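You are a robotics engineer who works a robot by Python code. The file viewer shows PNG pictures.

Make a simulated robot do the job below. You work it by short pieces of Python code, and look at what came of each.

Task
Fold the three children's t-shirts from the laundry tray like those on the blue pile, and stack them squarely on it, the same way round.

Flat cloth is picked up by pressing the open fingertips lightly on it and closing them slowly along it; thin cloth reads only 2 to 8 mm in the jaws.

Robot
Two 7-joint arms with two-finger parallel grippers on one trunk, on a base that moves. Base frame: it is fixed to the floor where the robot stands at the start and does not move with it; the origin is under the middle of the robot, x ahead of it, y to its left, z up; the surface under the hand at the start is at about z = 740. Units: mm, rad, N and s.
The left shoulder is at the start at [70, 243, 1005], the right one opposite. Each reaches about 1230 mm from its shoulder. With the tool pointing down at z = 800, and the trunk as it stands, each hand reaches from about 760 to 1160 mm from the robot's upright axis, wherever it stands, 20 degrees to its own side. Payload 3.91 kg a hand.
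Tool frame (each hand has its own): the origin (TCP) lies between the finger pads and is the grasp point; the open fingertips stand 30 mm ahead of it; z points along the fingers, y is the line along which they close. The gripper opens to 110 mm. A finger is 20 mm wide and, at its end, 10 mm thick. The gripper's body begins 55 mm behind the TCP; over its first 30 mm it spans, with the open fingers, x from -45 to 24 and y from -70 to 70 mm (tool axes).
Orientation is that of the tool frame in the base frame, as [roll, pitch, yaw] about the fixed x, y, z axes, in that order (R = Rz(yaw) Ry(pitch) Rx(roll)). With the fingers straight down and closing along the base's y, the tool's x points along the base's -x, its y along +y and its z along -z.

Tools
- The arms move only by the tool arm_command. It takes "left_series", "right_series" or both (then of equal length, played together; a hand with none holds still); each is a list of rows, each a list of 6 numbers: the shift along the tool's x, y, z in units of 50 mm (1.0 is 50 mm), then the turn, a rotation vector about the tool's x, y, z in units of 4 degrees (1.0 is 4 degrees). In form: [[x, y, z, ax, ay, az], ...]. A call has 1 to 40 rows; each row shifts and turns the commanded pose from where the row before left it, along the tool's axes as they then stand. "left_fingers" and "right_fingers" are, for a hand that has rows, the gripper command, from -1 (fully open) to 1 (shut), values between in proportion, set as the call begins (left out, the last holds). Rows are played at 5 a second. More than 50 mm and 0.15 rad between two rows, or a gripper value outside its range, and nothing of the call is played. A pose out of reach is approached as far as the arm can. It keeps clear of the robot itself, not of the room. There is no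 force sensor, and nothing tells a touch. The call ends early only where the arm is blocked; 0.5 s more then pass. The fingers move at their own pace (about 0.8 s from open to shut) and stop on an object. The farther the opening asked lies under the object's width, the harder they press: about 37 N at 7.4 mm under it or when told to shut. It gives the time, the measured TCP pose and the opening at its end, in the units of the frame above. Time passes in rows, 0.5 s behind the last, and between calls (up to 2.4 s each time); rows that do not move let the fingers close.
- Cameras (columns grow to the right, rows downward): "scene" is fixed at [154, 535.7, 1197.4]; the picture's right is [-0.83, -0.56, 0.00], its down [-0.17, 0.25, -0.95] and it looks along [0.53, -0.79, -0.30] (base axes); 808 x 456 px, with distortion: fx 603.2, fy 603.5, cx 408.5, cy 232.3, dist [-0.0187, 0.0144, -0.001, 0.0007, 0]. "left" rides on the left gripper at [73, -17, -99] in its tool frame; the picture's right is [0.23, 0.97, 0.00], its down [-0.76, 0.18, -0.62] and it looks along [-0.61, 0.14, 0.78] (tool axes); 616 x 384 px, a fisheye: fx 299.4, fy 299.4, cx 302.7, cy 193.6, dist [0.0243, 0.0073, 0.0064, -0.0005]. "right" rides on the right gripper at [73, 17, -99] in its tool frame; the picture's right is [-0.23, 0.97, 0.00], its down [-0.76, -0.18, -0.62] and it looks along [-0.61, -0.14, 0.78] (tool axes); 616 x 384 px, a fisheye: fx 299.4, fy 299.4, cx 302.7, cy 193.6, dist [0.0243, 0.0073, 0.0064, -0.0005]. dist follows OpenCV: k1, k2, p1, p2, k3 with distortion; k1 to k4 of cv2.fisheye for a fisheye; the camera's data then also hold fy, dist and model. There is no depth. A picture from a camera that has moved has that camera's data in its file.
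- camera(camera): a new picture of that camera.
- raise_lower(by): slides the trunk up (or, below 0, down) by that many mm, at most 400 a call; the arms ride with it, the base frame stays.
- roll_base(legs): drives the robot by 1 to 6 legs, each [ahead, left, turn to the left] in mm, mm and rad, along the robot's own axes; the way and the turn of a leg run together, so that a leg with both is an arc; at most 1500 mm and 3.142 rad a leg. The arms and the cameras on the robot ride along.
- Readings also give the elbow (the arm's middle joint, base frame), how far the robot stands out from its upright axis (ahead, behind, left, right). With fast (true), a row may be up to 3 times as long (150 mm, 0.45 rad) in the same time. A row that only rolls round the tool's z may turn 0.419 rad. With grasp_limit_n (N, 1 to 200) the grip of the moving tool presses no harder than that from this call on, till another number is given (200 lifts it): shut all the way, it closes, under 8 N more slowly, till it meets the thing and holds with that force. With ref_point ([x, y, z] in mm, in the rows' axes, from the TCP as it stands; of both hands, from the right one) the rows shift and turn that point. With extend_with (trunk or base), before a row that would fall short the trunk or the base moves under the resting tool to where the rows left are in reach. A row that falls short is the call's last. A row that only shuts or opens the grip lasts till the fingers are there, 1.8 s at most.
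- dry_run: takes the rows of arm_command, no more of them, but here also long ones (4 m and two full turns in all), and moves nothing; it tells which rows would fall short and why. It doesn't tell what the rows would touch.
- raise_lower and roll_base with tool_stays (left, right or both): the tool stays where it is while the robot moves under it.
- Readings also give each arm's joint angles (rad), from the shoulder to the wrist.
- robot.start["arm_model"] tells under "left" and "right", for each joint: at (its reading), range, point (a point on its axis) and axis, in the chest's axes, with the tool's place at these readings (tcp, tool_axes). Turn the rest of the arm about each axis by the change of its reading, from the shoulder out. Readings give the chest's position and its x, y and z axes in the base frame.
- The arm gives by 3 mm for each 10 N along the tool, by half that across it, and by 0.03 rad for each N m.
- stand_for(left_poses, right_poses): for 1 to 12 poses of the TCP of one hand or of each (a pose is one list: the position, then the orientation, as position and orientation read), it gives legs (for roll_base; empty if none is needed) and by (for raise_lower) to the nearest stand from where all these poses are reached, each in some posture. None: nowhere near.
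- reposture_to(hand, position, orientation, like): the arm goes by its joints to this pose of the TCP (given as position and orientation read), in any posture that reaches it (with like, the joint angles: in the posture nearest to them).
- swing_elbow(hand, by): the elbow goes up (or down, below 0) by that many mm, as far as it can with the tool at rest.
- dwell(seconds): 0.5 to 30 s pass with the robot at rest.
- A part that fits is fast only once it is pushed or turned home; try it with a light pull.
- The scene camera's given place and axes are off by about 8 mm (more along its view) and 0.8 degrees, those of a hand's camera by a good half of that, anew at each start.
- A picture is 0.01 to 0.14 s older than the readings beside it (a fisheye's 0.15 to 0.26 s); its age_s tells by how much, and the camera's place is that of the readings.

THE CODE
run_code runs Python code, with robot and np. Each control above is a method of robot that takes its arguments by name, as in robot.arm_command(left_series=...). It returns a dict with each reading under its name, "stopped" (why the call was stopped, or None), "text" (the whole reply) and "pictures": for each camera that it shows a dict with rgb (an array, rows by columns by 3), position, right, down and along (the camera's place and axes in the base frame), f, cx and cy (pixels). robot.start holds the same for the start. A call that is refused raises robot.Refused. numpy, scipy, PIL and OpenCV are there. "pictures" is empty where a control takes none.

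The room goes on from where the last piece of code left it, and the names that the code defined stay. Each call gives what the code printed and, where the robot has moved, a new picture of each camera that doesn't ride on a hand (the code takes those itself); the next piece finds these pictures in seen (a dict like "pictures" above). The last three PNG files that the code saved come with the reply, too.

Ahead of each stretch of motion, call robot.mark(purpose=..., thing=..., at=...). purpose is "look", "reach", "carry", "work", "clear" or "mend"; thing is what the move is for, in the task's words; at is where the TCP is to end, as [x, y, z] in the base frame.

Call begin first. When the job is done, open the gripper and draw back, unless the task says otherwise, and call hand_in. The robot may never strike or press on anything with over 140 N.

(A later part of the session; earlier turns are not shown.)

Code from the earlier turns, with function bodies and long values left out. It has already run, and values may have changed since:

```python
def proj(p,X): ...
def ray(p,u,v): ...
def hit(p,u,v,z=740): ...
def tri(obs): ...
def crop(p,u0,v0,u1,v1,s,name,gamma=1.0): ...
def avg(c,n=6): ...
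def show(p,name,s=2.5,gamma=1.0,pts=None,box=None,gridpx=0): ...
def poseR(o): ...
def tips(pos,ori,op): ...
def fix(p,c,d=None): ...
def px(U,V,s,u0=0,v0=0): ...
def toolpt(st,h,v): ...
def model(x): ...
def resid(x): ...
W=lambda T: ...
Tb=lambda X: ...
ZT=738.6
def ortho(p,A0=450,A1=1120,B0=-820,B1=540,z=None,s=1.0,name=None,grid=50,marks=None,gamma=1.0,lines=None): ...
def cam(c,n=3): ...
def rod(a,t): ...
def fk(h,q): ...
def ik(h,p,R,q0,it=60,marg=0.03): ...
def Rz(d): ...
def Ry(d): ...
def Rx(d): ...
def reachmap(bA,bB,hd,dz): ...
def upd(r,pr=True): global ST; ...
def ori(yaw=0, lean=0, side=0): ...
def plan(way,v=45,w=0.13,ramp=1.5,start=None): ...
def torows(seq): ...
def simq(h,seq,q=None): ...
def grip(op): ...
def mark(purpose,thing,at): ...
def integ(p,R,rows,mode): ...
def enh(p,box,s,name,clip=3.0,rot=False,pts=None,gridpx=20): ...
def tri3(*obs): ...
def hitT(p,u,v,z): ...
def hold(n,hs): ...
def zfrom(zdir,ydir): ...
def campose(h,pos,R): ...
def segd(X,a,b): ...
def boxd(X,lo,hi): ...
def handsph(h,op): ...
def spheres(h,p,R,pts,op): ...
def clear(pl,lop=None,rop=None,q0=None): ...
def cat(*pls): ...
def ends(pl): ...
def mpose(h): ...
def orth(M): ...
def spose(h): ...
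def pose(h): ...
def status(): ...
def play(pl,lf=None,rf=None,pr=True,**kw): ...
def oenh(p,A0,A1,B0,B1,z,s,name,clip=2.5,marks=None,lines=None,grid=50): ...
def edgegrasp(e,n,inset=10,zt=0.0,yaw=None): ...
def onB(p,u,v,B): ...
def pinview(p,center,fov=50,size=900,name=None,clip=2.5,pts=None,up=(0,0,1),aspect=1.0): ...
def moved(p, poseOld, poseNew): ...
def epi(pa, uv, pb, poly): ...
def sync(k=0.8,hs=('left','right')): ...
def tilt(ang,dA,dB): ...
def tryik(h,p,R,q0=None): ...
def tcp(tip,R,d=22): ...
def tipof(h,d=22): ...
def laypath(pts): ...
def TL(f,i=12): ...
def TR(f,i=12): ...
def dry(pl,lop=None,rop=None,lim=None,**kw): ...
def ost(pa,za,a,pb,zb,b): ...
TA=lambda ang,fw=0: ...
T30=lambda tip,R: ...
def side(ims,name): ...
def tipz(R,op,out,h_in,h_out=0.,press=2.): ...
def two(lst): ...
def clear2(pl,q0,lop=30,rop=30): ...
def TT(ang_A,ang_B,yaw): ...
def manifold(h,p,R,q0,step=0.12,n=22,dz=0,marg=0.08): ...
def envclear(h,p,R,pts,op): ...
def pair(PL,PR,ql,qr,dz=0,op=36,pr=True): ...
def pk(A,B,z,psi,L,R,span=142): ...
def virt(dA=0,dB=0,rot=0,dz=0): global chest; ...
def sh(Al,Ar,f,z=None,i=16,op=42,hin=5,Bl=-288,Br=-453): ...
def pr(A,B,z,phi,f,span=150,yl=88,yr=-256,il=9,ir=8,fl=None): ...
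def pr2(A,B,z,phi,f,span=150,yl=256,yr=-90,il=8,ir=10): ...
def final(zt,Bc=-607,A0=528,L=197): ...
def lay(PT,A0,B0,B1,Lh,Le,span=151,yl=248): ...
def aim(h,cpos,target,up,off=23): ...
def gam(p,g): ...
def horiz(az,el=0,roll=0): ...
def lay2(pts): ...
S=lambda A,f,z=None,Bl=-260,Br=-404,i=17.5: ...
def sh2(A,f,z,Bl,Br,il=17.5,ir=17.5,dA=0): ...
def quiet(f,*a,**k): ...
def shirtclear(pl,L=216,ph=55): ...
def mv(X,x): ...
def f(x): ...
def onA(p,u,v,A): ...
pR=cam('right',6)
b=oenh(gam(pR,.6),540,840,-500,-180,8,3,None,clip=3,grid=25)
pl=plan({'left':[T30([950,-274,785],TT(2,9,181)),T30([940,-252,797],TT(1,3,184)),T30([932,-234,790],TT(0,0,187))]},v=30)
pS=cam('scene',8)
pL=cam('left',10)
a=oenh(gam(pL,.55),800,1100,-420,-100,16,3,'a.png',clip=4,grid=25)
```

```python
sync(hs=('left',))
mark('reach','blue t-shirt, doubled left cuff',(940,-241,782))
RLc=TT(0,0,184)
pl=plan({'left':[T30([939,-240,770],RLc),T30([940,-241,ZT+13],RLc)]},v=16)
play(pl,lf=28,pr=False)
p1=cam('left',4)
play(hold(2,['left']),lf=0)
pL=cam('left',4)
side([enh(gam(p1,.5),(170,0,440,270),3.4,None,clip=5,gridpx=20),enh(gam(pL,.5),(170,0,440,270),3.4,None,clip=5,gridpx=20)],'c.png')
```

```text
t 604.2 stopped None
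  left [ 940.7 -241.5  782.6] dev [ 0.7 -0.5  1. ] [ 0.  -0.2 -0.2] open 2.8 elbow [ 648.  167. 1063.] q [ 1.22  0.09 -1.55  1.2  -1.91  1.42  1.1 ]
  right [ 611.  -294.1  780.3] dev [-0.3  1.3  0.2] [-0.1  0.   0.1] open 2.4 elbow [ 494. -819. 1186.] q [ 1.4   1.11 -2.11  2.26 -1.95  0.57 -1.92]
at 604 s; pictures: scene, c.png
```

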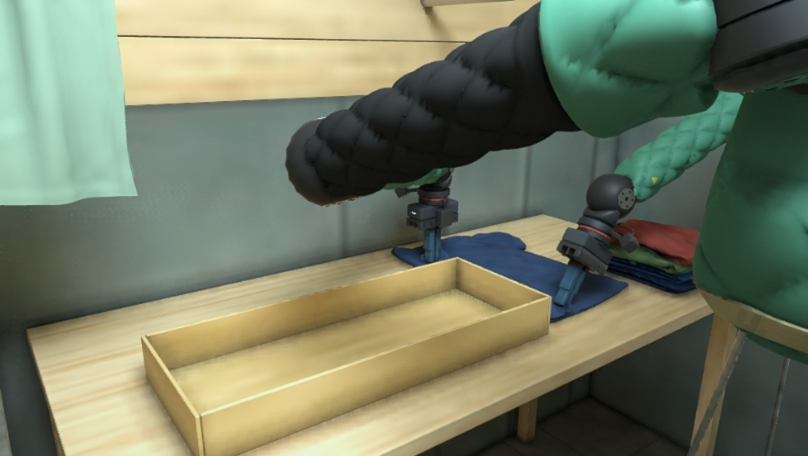

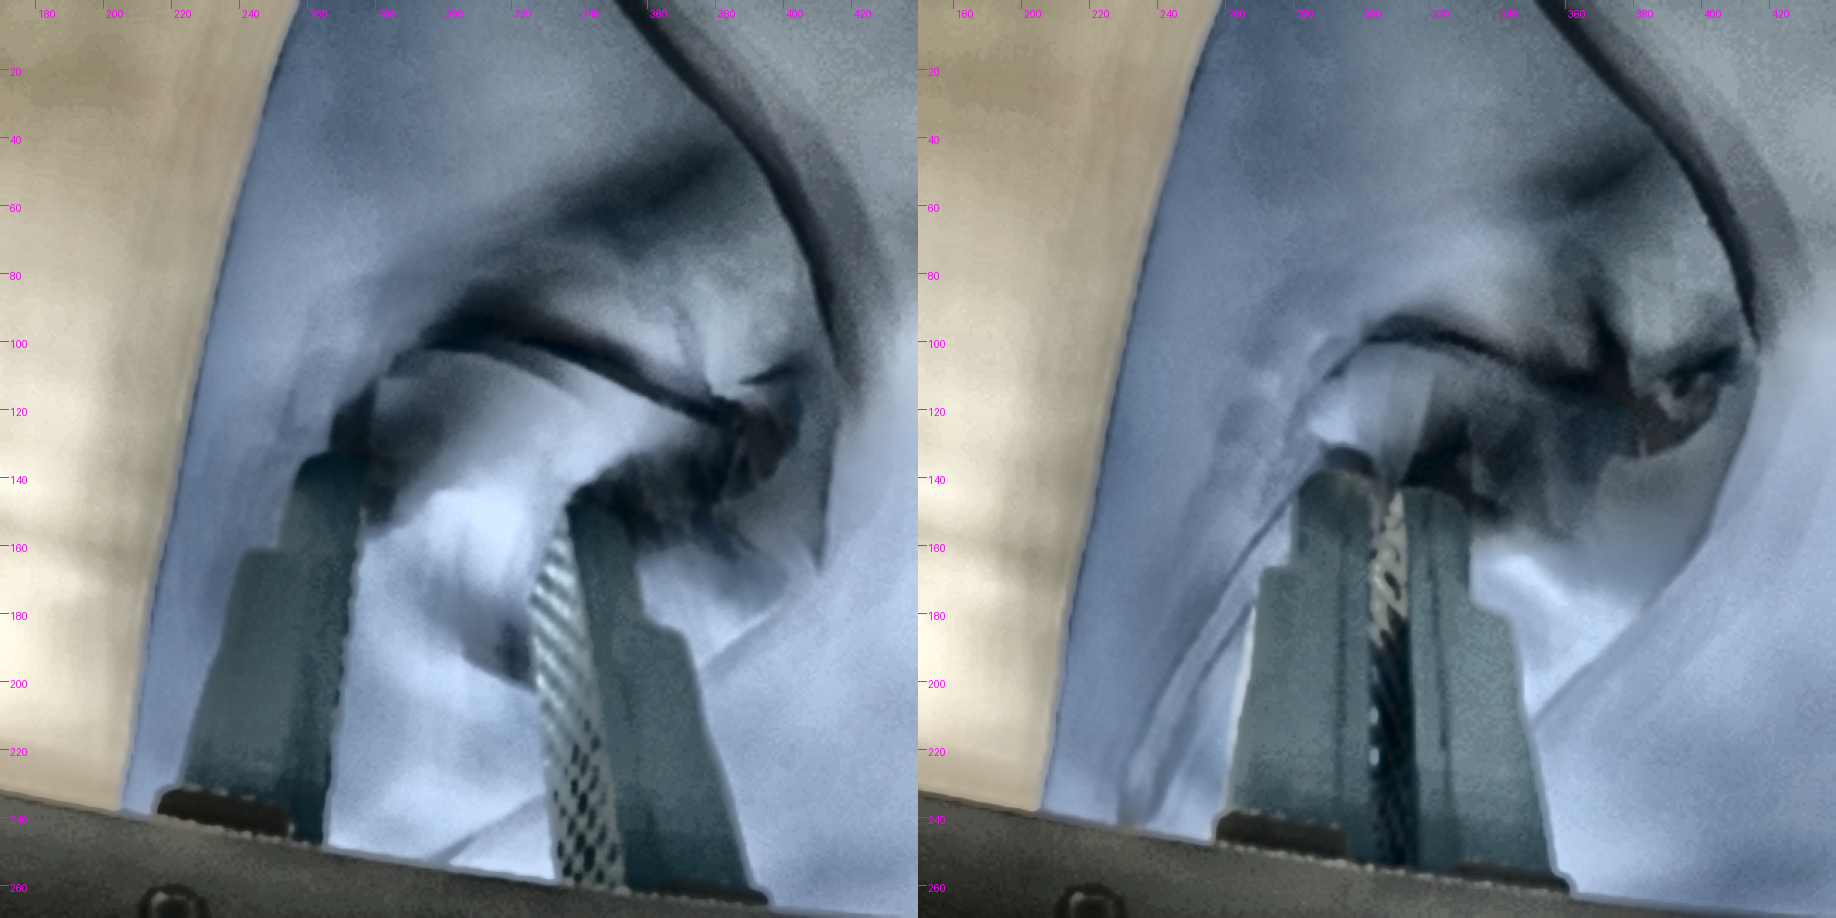

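```python
sync(hs=('left',))
mark('work','blue t-shirt, lay the left sleeve across the back',(935,-345,790))
pl=plan({'left':[T30([939,-247,778],TT(0,0,184)),T30([938,-275,800],TT(1,7,184)),T30([937,-310,792],TT(3,14,184)),T30([937,-335,766],TT(4,19,184))]},v=22)
if dry(pl): play(pl)
pS=cam('scene',8); pL=cam('left',10); pR=cam('right',6)
a=oenh(gam(pL,.55),800,1100,-440,-140,12,3,None,clip=4,grid=25); b=oenh(gam(pR,.6),540,840,-500,-180,8,3,None,clip=3,grid=25)
side([a,b],'a.png')
enh(gam(pS,.5),(370,210,560,320),9,'b.png',clip=4,gridpx=20)
enh(gam(pL,.5),(100,0,440,270),4,'c.png',clip=6,gridpx=20)
```

```text
9 rows; ikerr {'left': 0.001, 'right': 0.0} {'l:back': (51, 1), 'l:tipZ': (22, 1)}
  q {'left': [1.27, -0.21, -1.69, 0.91, -1.99, 1.61, 1.16]}
   every row is in reach
t 606.5 stopped None
  left [ 935.9 -345.8  794.2] dev [ 0.9 -1.  -0.1] [0.1 0.1 0.5] open 2.8 elbow [ 657.   10. 1096.] q [ 1.28 -0.2  -1.69  0.94 -1.98  1.61  1.18]
  right [ 611.2 -294.   780.3] dev [-0.2  1.5  0.2] [-0.1  0.   0.1] open 2.4 elbow [ 494. -818. 1186.] q [ 1.4   1.11 -2.11  2.26 -1.96  0.57 -1.91]
at 606 s; pictures: scene, a.png, b.png, c.png
```

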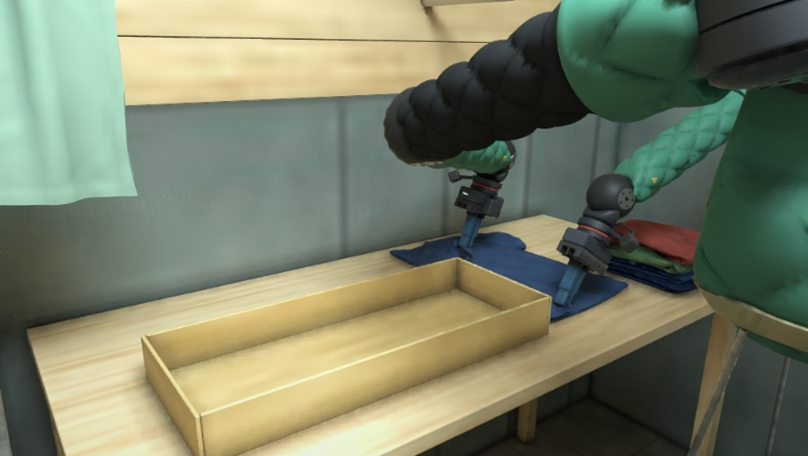

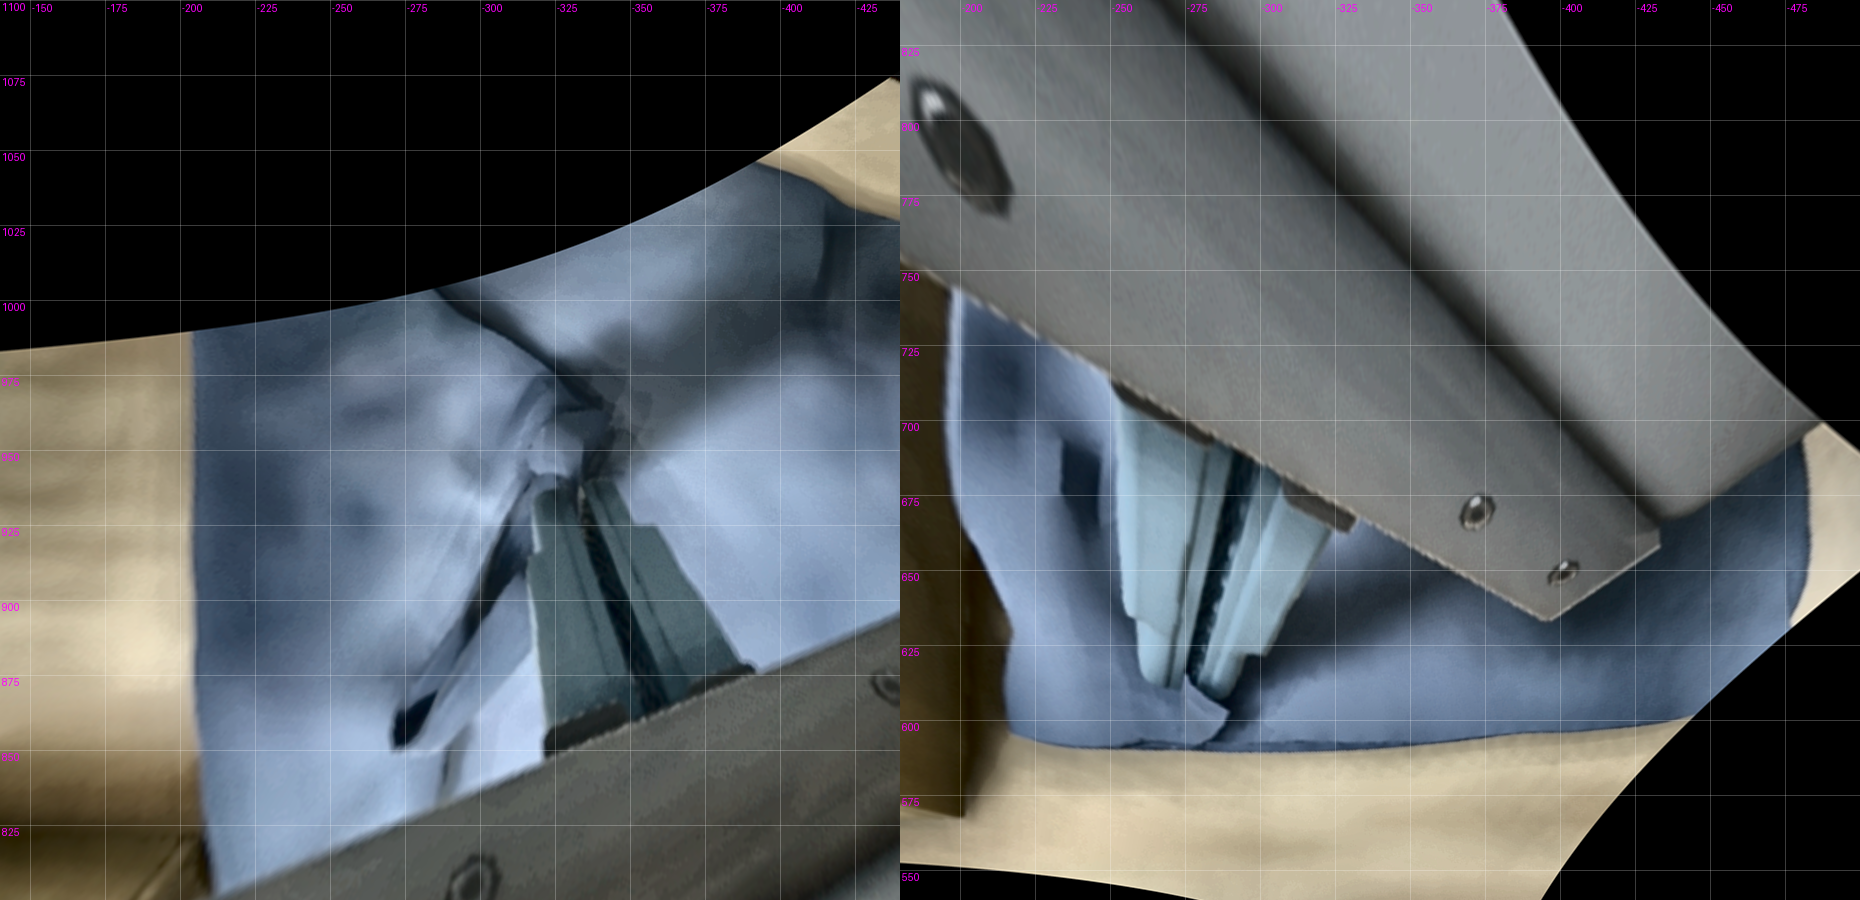

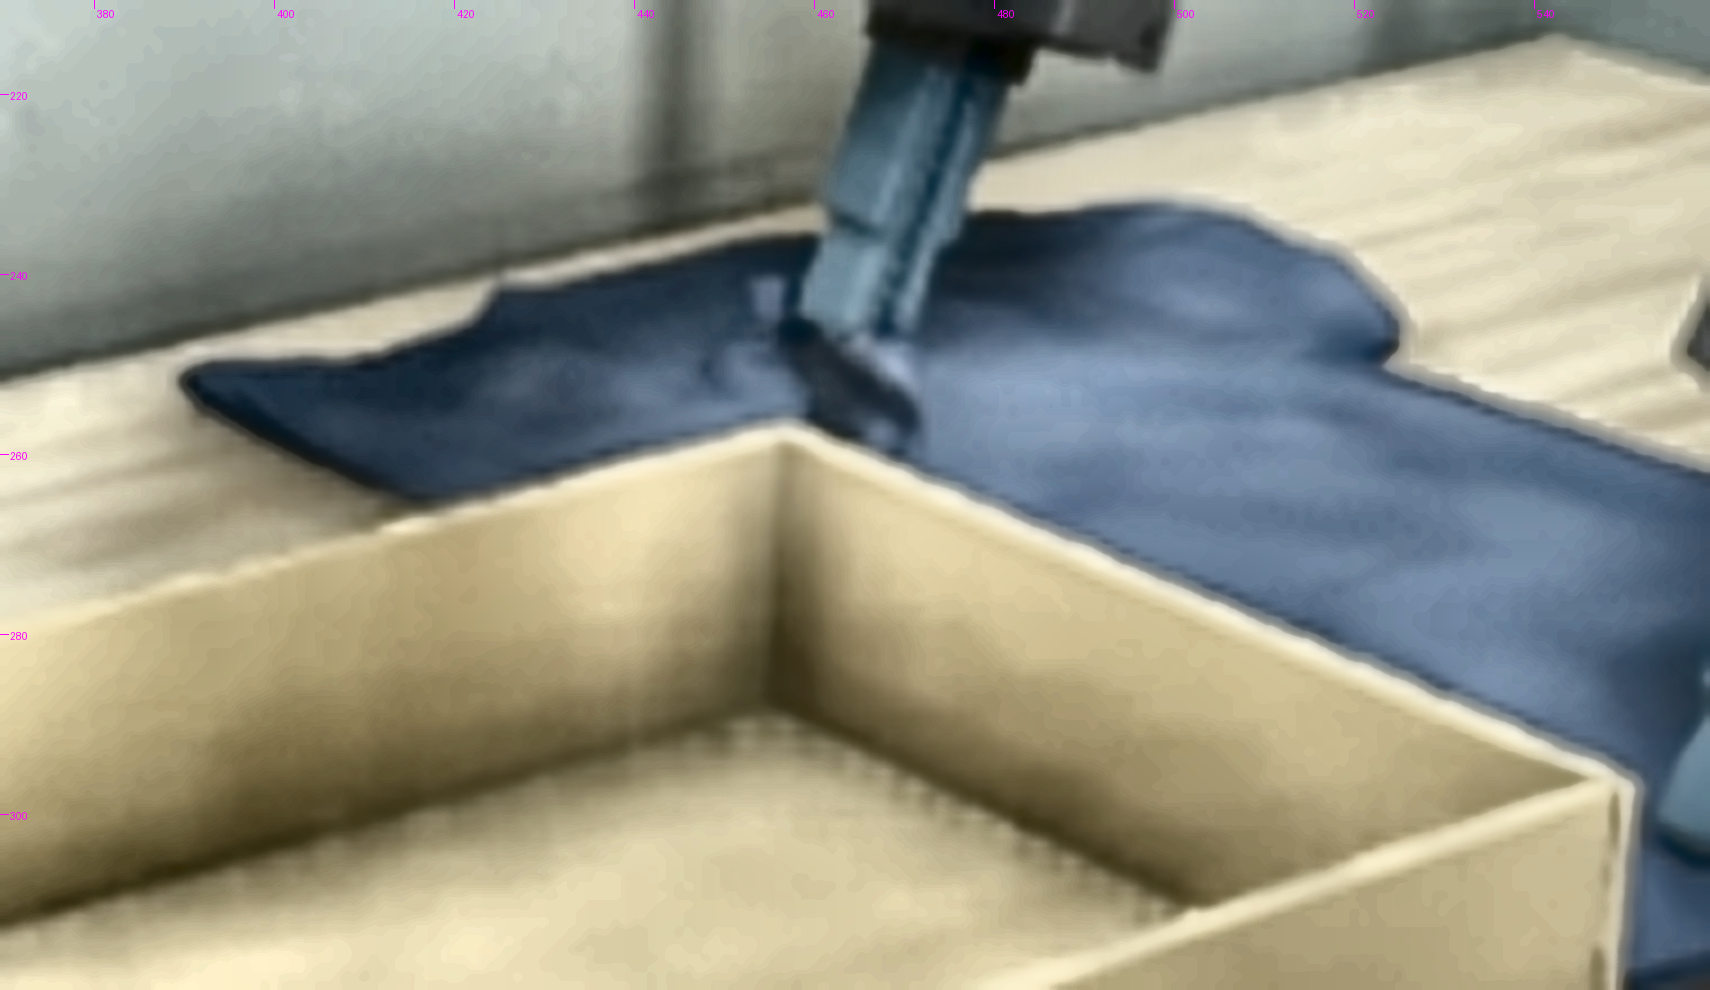

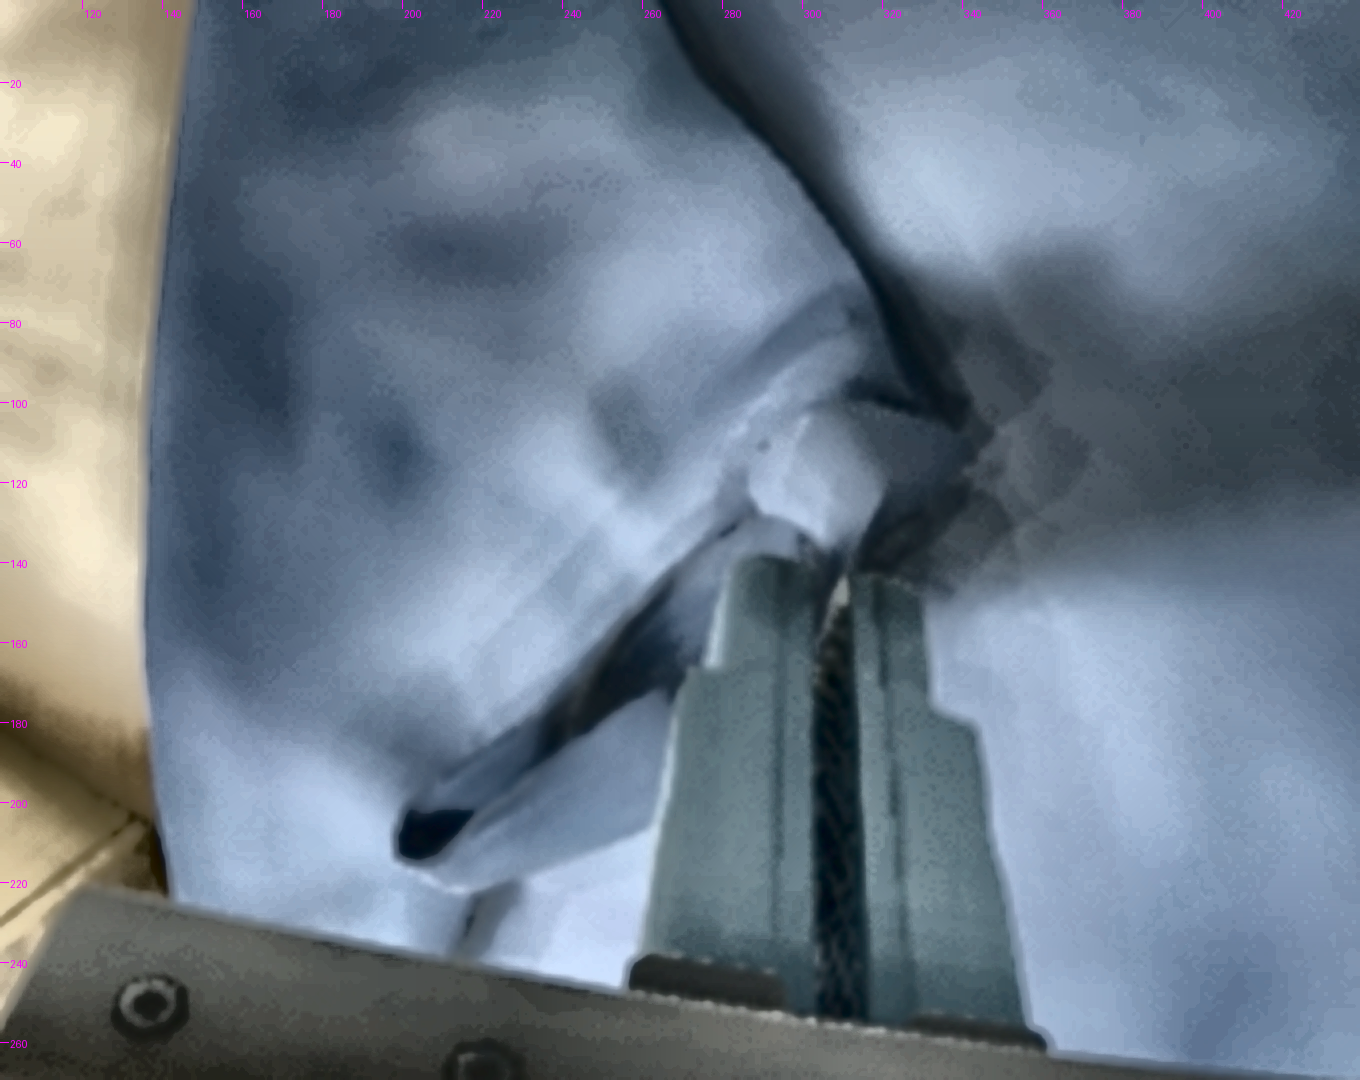

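```python
for uv in [(389.5,252),(400,258.5),(415,265),(424.5,241),(422,245),(455,235.5),(523,250),(560,266),(590,274)]:
    print(uv,[hitT(pS,*uv,ZT+z).round(0)[:2].tolist() for z in(3,8,14)])
a=oenh(gam(pL,.55),820,1110,-560,-160,6,2.6,None,clip=4,grid=25)
b=oenh(gam(pS,.5),820,1110,-560,-160,6,2.6,None,clip=4,grid=25)
side([a,b],'a.png')
```

```text
(389.5, 252) [[1064.0, -218.0], [1052.0, -209.0], [1038.0, -199.0]]
(400, 258.5) [[1013.0, -211.0], [1002.0, -203.0], [988.0, -193.0]]
(415, 265) [[960.0, -213.0], [950.0, -205.0], [937.0, -195.0]]
(424.5, 241) [[1083.0, -337.0], [1071.0, -328.0], [1057.0, -316.0]]
(422, 245) [[1062.0, -313.0], [1050.0, -303.0], [1036.0, -292.0]]
(455, 235.5) [[1075.0, -430.0], [1063.0, -420.0], [1049.0, -407.0]]
(523, 250) [[896.0, -488.0], [886.0, -477.0], [874.0, -463.0]]
(560, 266) [[772.0, -473.0], [764.0, -462.0], [753.0, -449.0]]
(590, 274) [[703.0, -487.0], [695.0, -476.0], [685.0, -462.0]]
at 606 s; pictures: none, as the robot has not moved
```

```python
a=oenh(gam(pL,.55),820,1110,-560,-160,6,2.4,None,clip=4,grid=25)
b=oenh(gam(pS,.5),820,1110,-560,-160,6,2.4,None,clip=4,grid=25)
side([a,b],'a.png')
```

```text
at 606 s; pictures: a.png
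```

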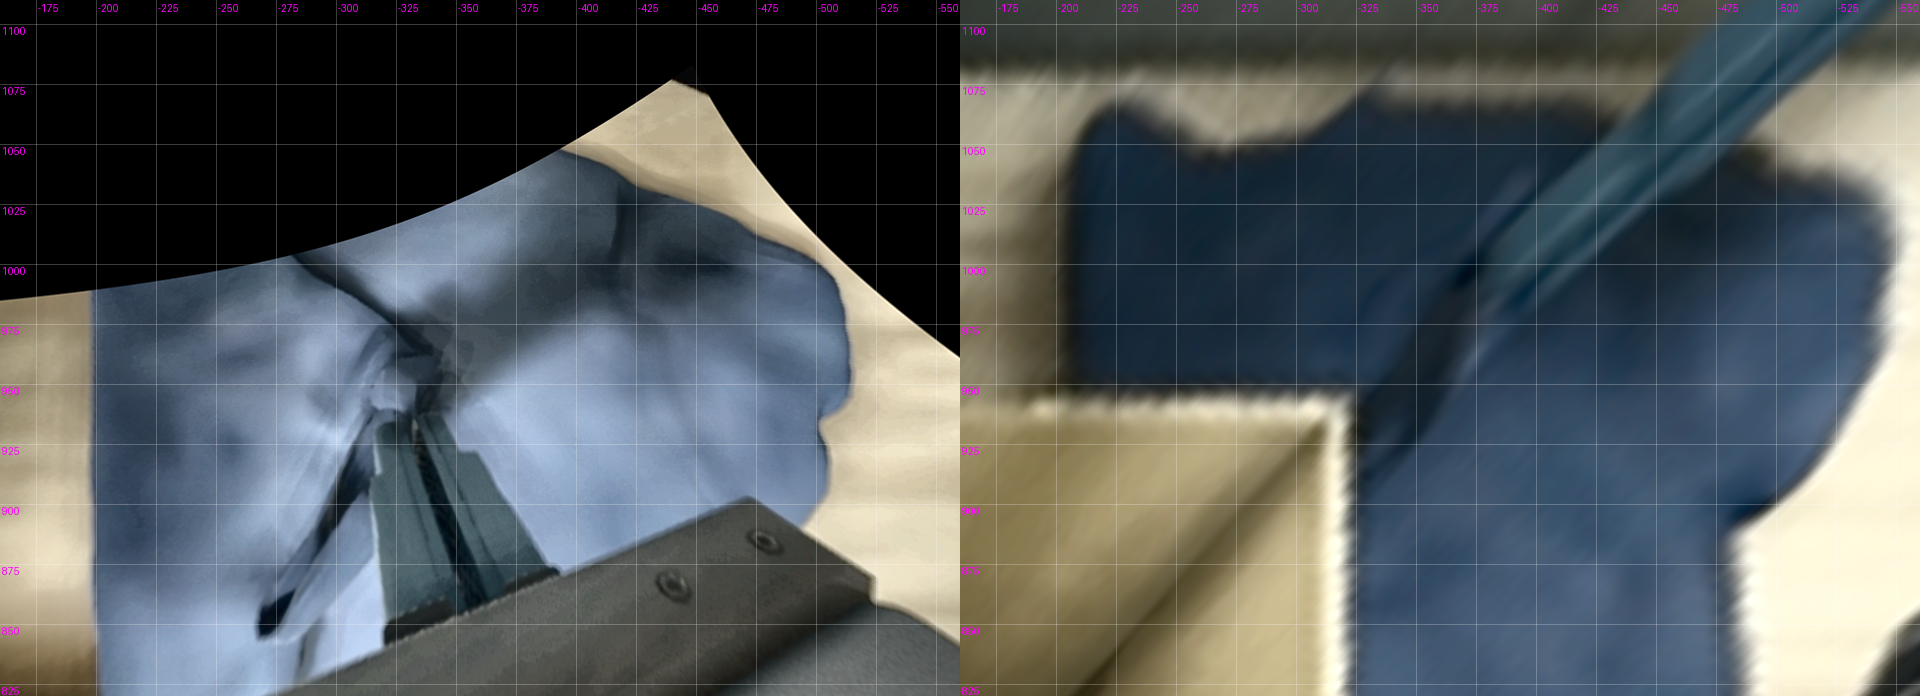

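```python
sync()
mark('work','blue t-shirt, straighten the left fold',(955,-336,792))
pl=plan({'left':[T30([946,-305,795],TT(3,13,184)),T30([957,-272,806],TT(2,8,184)),T30([958,-298,797],TT(3,13,184)),T30([957,-324,766],TT(4,19,184))],
         'right':[T30([616,-279,756],TT(0,32,3)),T30([621,-277,757],TT(0,32,3)),T30([621,-279,755],TT(0,32,3)),T30([621,-281,752],TT(0,32,3))]},v=22)
if dry(pl): play(pl)
pS=cam('scene',8); pL=cam('left',10); pR=cam('right',6)
a=oenh(gam(pL,.55),800,1100,-440,-140,9,3,None,clip=4,grid=25); b=oenh(gam(pR,.6),540,840,-500,-180,8,3,None,clip=3,grid=25)
side([a,b],'a.png')
oenh(gam(pS,.5),820,1110,-560,-160,7,2.6,'b.png',clip=4,grid=25)
```

```text
9 rows; ikerr {'left': 0.001, 'right': 0.001} {'l:back': (39, 5), 'l:tipZ': (24, 9), 'r:tipZ': (9, 9), 'r:bodyZ': (51, 9)}
  q {'left': [1.28, -0.22, -1.69, 0.85, -1.98, 1.59, 1.11], 'right': [1.41, 1.1, -2.11, 2.22, -1.9, 0.56, -1.96]}
   every row is in reach
t 608.7 stopped None
  left [ 953.7 -334.7  794.8] dev [-1.2 -1.   0.5] [-0.2  0.4 -0.1] open 2.8 elbow [ 658.    7. 1100.] q [ 1.29 -0.21 -1.69  0.89 -1.98  1.6   1.13]
  right [ 624.1 -297.3  777.1] dev [ 3.1 -0.4 -0.3] [-0.1 -0.   0.2] open 2.4 elbow [ 498. -815. 1187.] q [ 1.4   1.1  -2.11  2.24 -1.92  0.56 -1.95]
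at 609 s; pictures: scene, a.png, b.png
```

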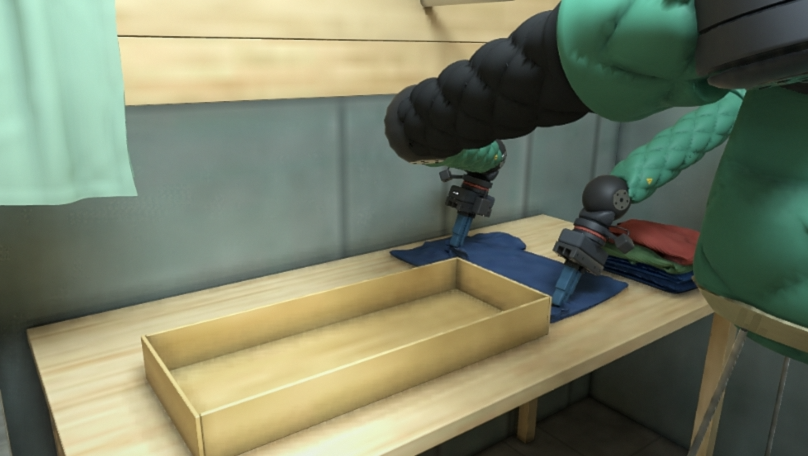

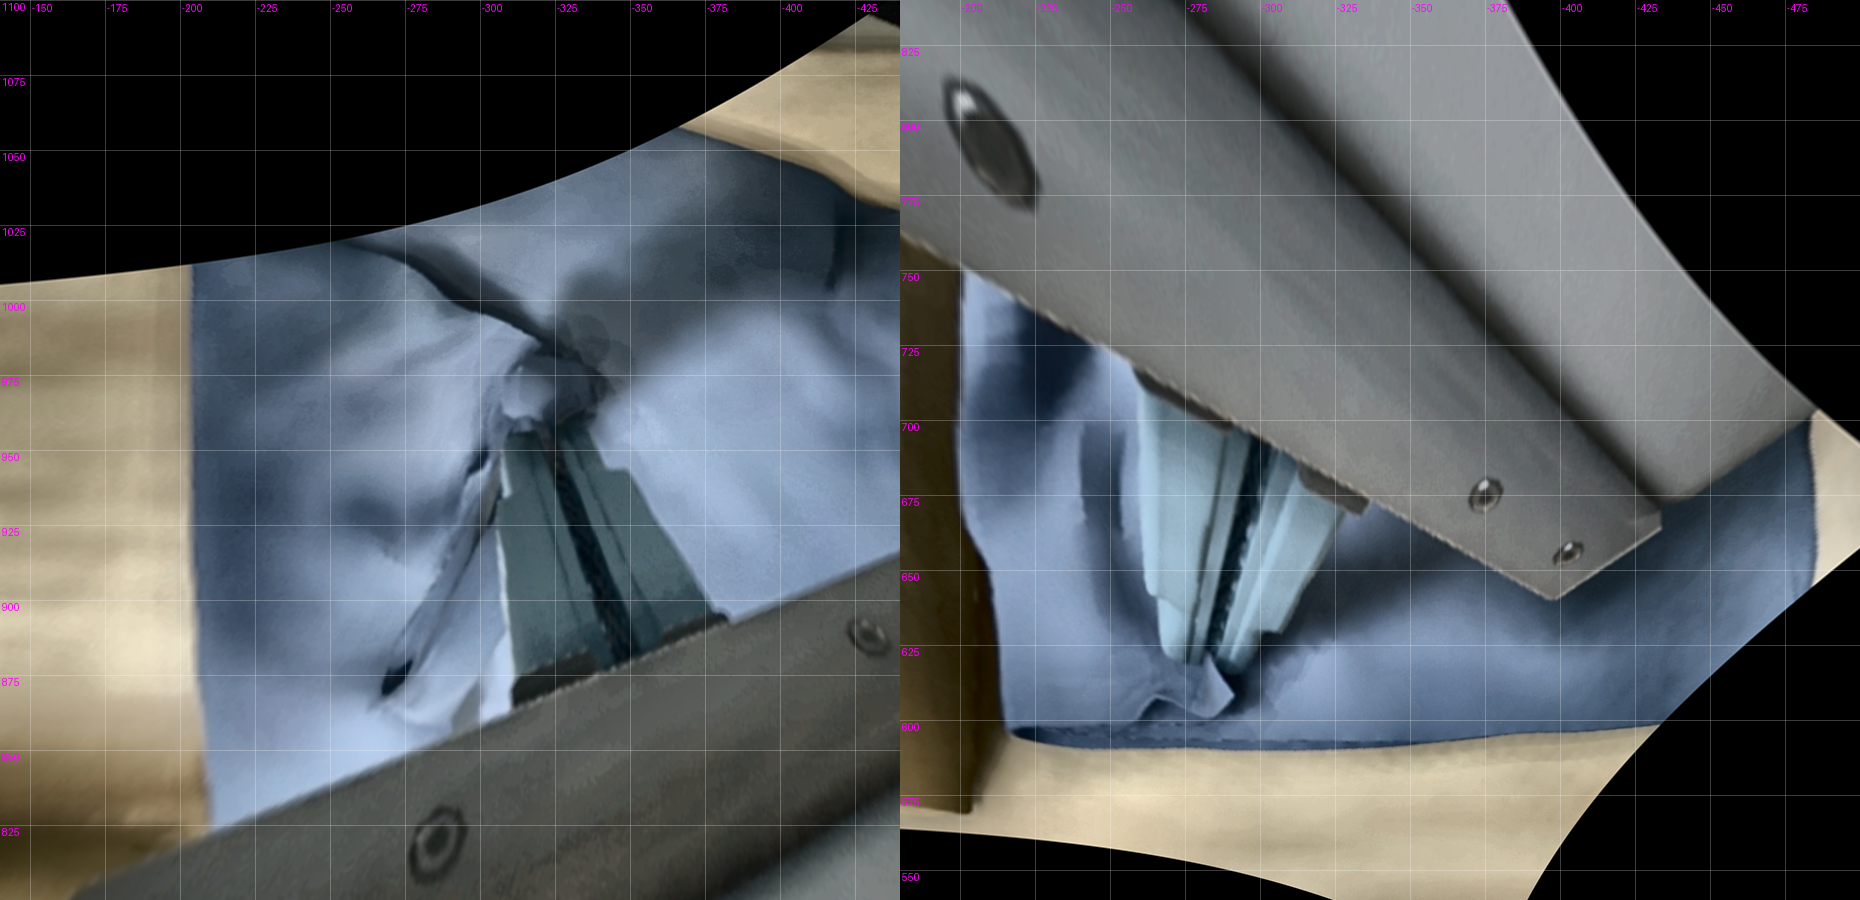

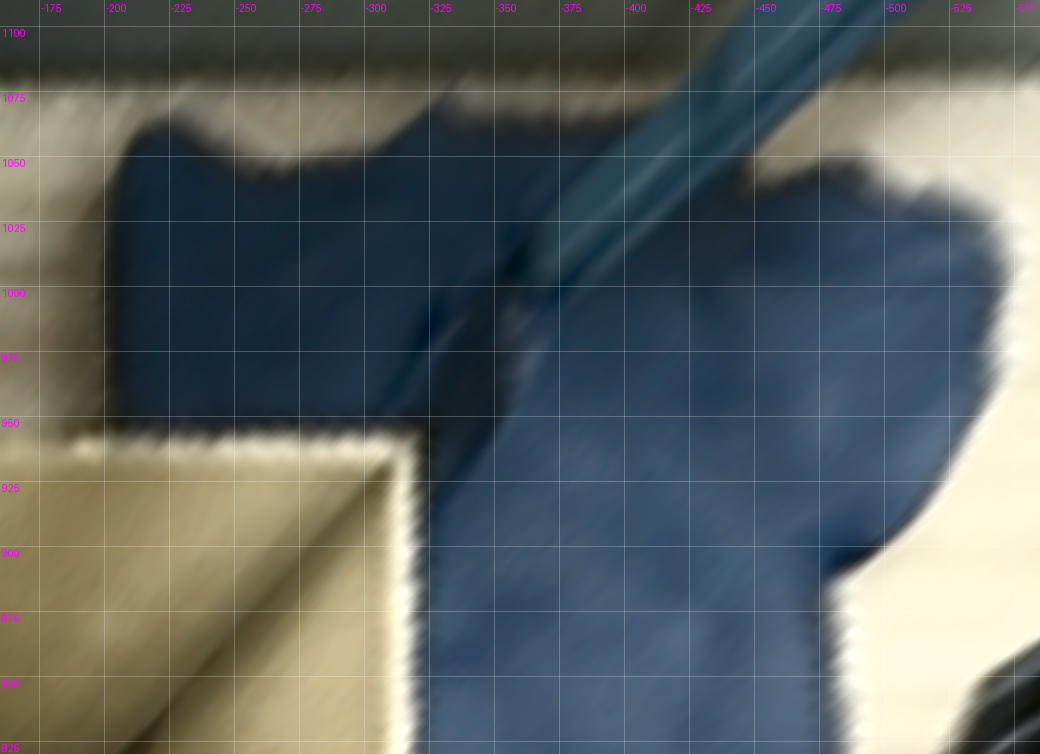

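```python
sync()
mark('mend','blue t-shirt, straighten the left fold',(952,-326,792))
pl=plan({'left':[T30([953,-295,805],TT(3,12,184)),T30([944,-232,853],TT(1,3,184)),T30([937,-172,872],TT(0,-3,184))]},v=32)
pl2=plan({'left':[T30([942,-232,853],TT(1,5,184)),T30([949,-288,808],TT(3,13,184)),T30([953,-314,766],TT(4,19,184))]},v=30,start=ends(pl))
pl=cat(pl,pl2)
if dry(pl): play(pl)
pS=cam('scene',8); pL=cam('left',10); pR=cam('right',6)
a=oenh(gam(pL,.55),800,1100,-440,-140,9,3,None,clip=4,grid=25); b=oenh(gam(pR,.6),540,840,-500,-180,8,3,None,clip=3,grid=25)
side([a,b],'a.png')
oenh(gam(pS,.5),820,1110,-560,-160,7,2.6,'b.png',clip=4,grid=25)
```

```text
17 rows; ikerr {'left': 0.001, 'right': 0.001} {'l:towel': (85, 8), 'l:back': (44, 1), 'l:tipZ': (24, 17)}
  q {'left': [1.28, -0.19, -1.7, 0.89, -1.98, 1.59, 1.13]}
   every row is in reach
t 612.5 stopped None
  left [ 953.7 -323.2  792.2] dev [ 2.7  0.6 -2.1] [ 0.  -0.   0.3] open 2.8 elbow [ 658.   24. 1101.] q [ 1.28 -0.18 -1.69  0.92 -1.99  1.6   1.14]
  right [ 624. -297.  777.] dev [1.2 1.4 0.2] [-0.  -0.   0.1] open 2.4 elbow [ 496. -817. 1186.] q [ 1.4   1.1  -2.11  2.23 -1.93  0.56 -1.95]
at 612 s; pictures: scene, a.png, b.png
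```

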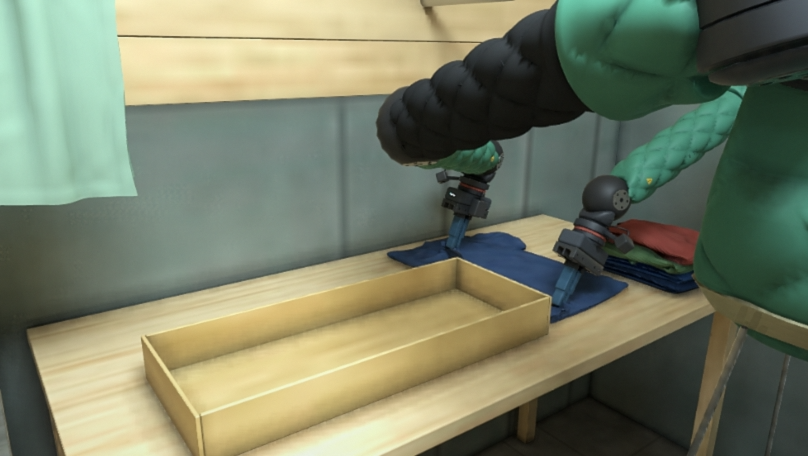

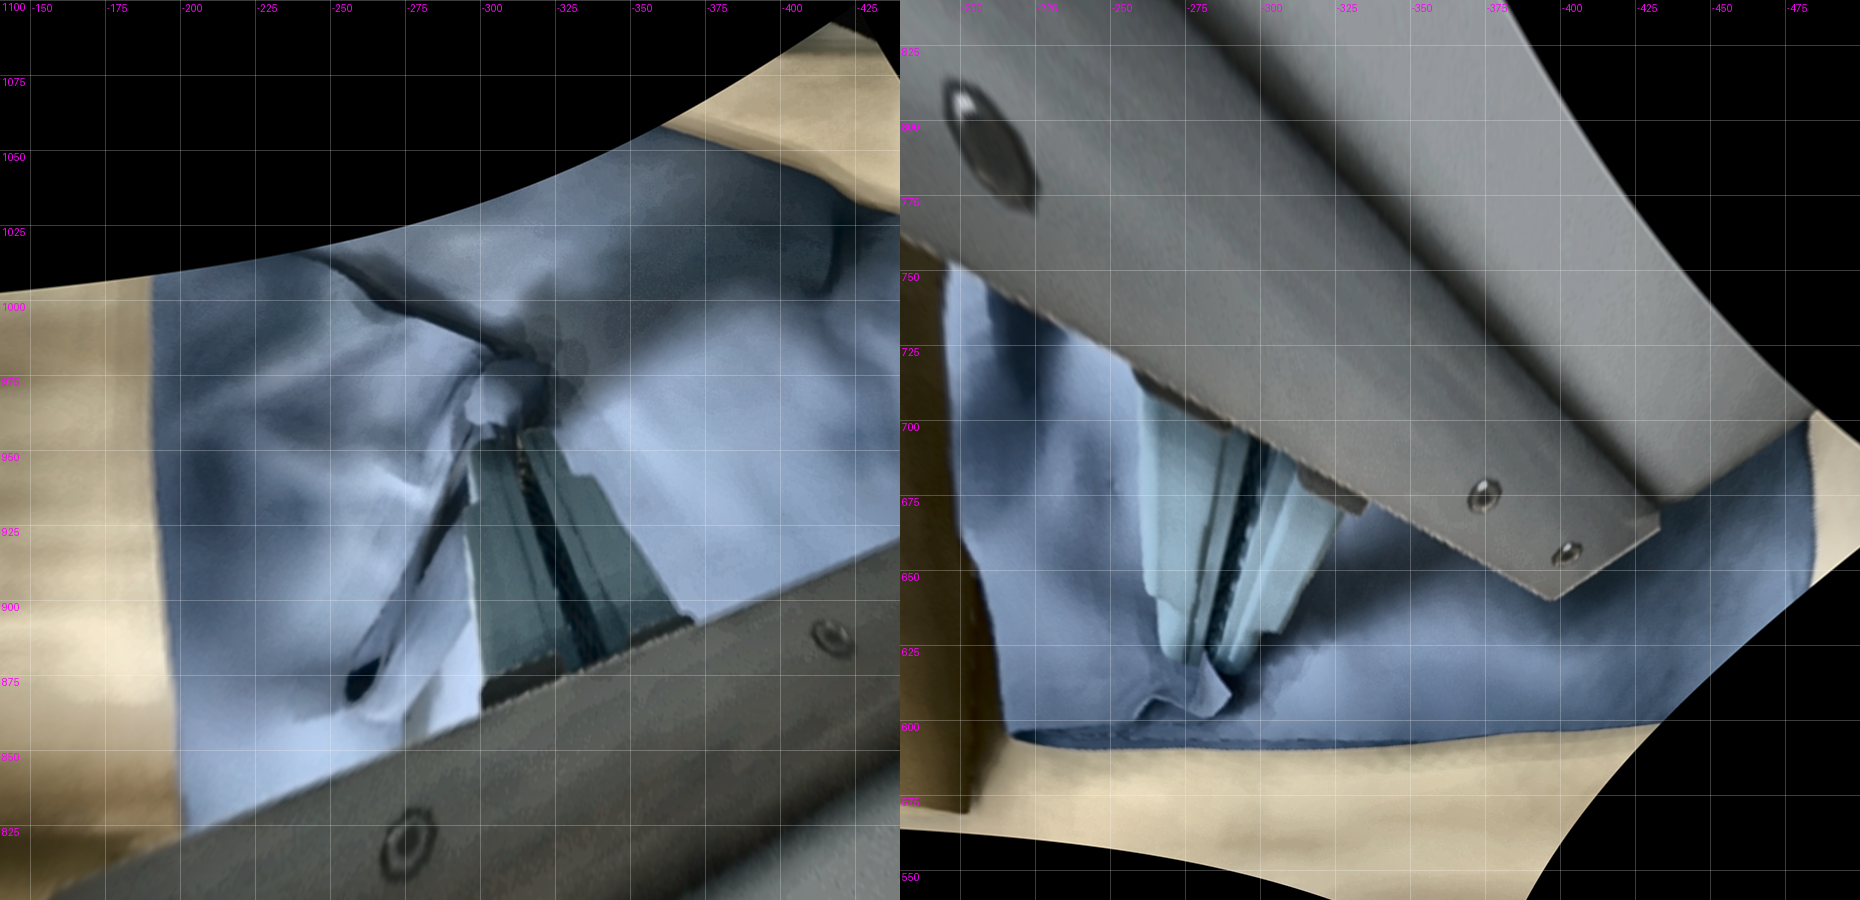

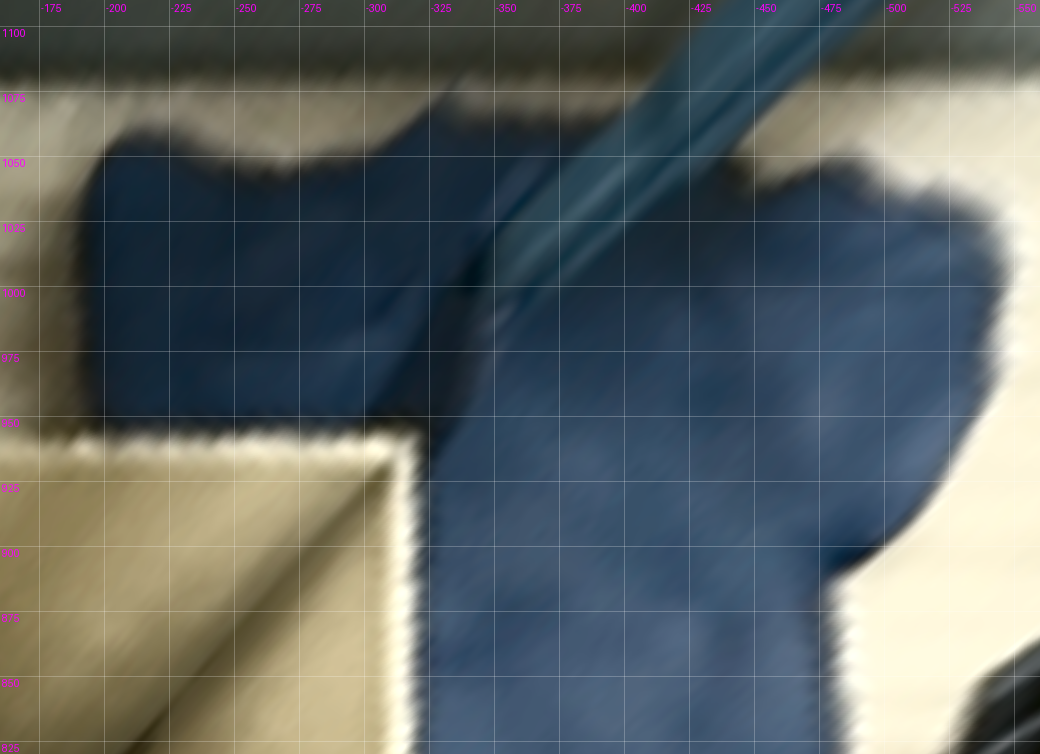

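```python
sync()
mark('clear','blue t-shirt, left flap',(930,-320,850))
pl=plan({'left':[T30([950,-317,761],TT(4,19,184))],'right':[T30([619,-282,751],TT(0,32,3))]},v=15)
play(pl,pr=False) if False else None
play(pl,lf=26,rf=17,pr=False)
play(hold(1,['left','right']),pr=False)
pl=plan({'left':[T30([949,-326,785],TT(4,17,184)),T30([925,-320,825],TT(2,8,183))],
         'right':[T30([619,-297,775],TT(0,30,3)),T30([624,-345,835],TT(0,20,2))]},v=35)
if dry(pl,26,17): play(pl)
pS=cam('scene',8); pL=cam('left',10); pR=cam('right',6)
a=oenh(gam(pL,.55),760,1060,-480,-160,12,3,None,clip=4,grid=25); b=oenh(gam(pR,.6),540,840,-520,-180,8,3,None,clip=3,grid=25)
side([a,b],'a.png')
enh(gam(pS,.5),(370,210,640,330),7,'b.png',clip=4,gridpx=20)
```

```text
5 rows; ikerr {'left': 0.0, 'right': 0.001} {'l:back': (51, 1), 'l:tipZ': (27, 1), 'r:tipZ': (15, 1)}
  q {'left': [1.3, -0.07, -1.58, 1.13, -1.92, 1.57, 1.18], 'right': [1.58, 1.21, -2.1, 2.33, -1.82, 0.87, -1.96]}
   every row is in reach
t 615.1 stopped None
  left [ 924.5 -324.   856.1] dev [0.5 0.2 1.4] [ 0.2 -0.3  0. ] open 25.8 elbow [ 667.   89. 1112.] q [ 1.31 -0.06 -1.58  1.16 -1.92  1.58  1.2 ]
  right [ 623.  -351.8  862.8] dev [-1.   3.4 -0.4] [ 0.  -0.  -0.1] open 17.4 elbow [ 451. -849. 1237.] q [ 1.58  1.22 -2.09  2.35 -1.83  0.88 -1.94]
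at 615 s; pictures: scene, a.png, b.png
```

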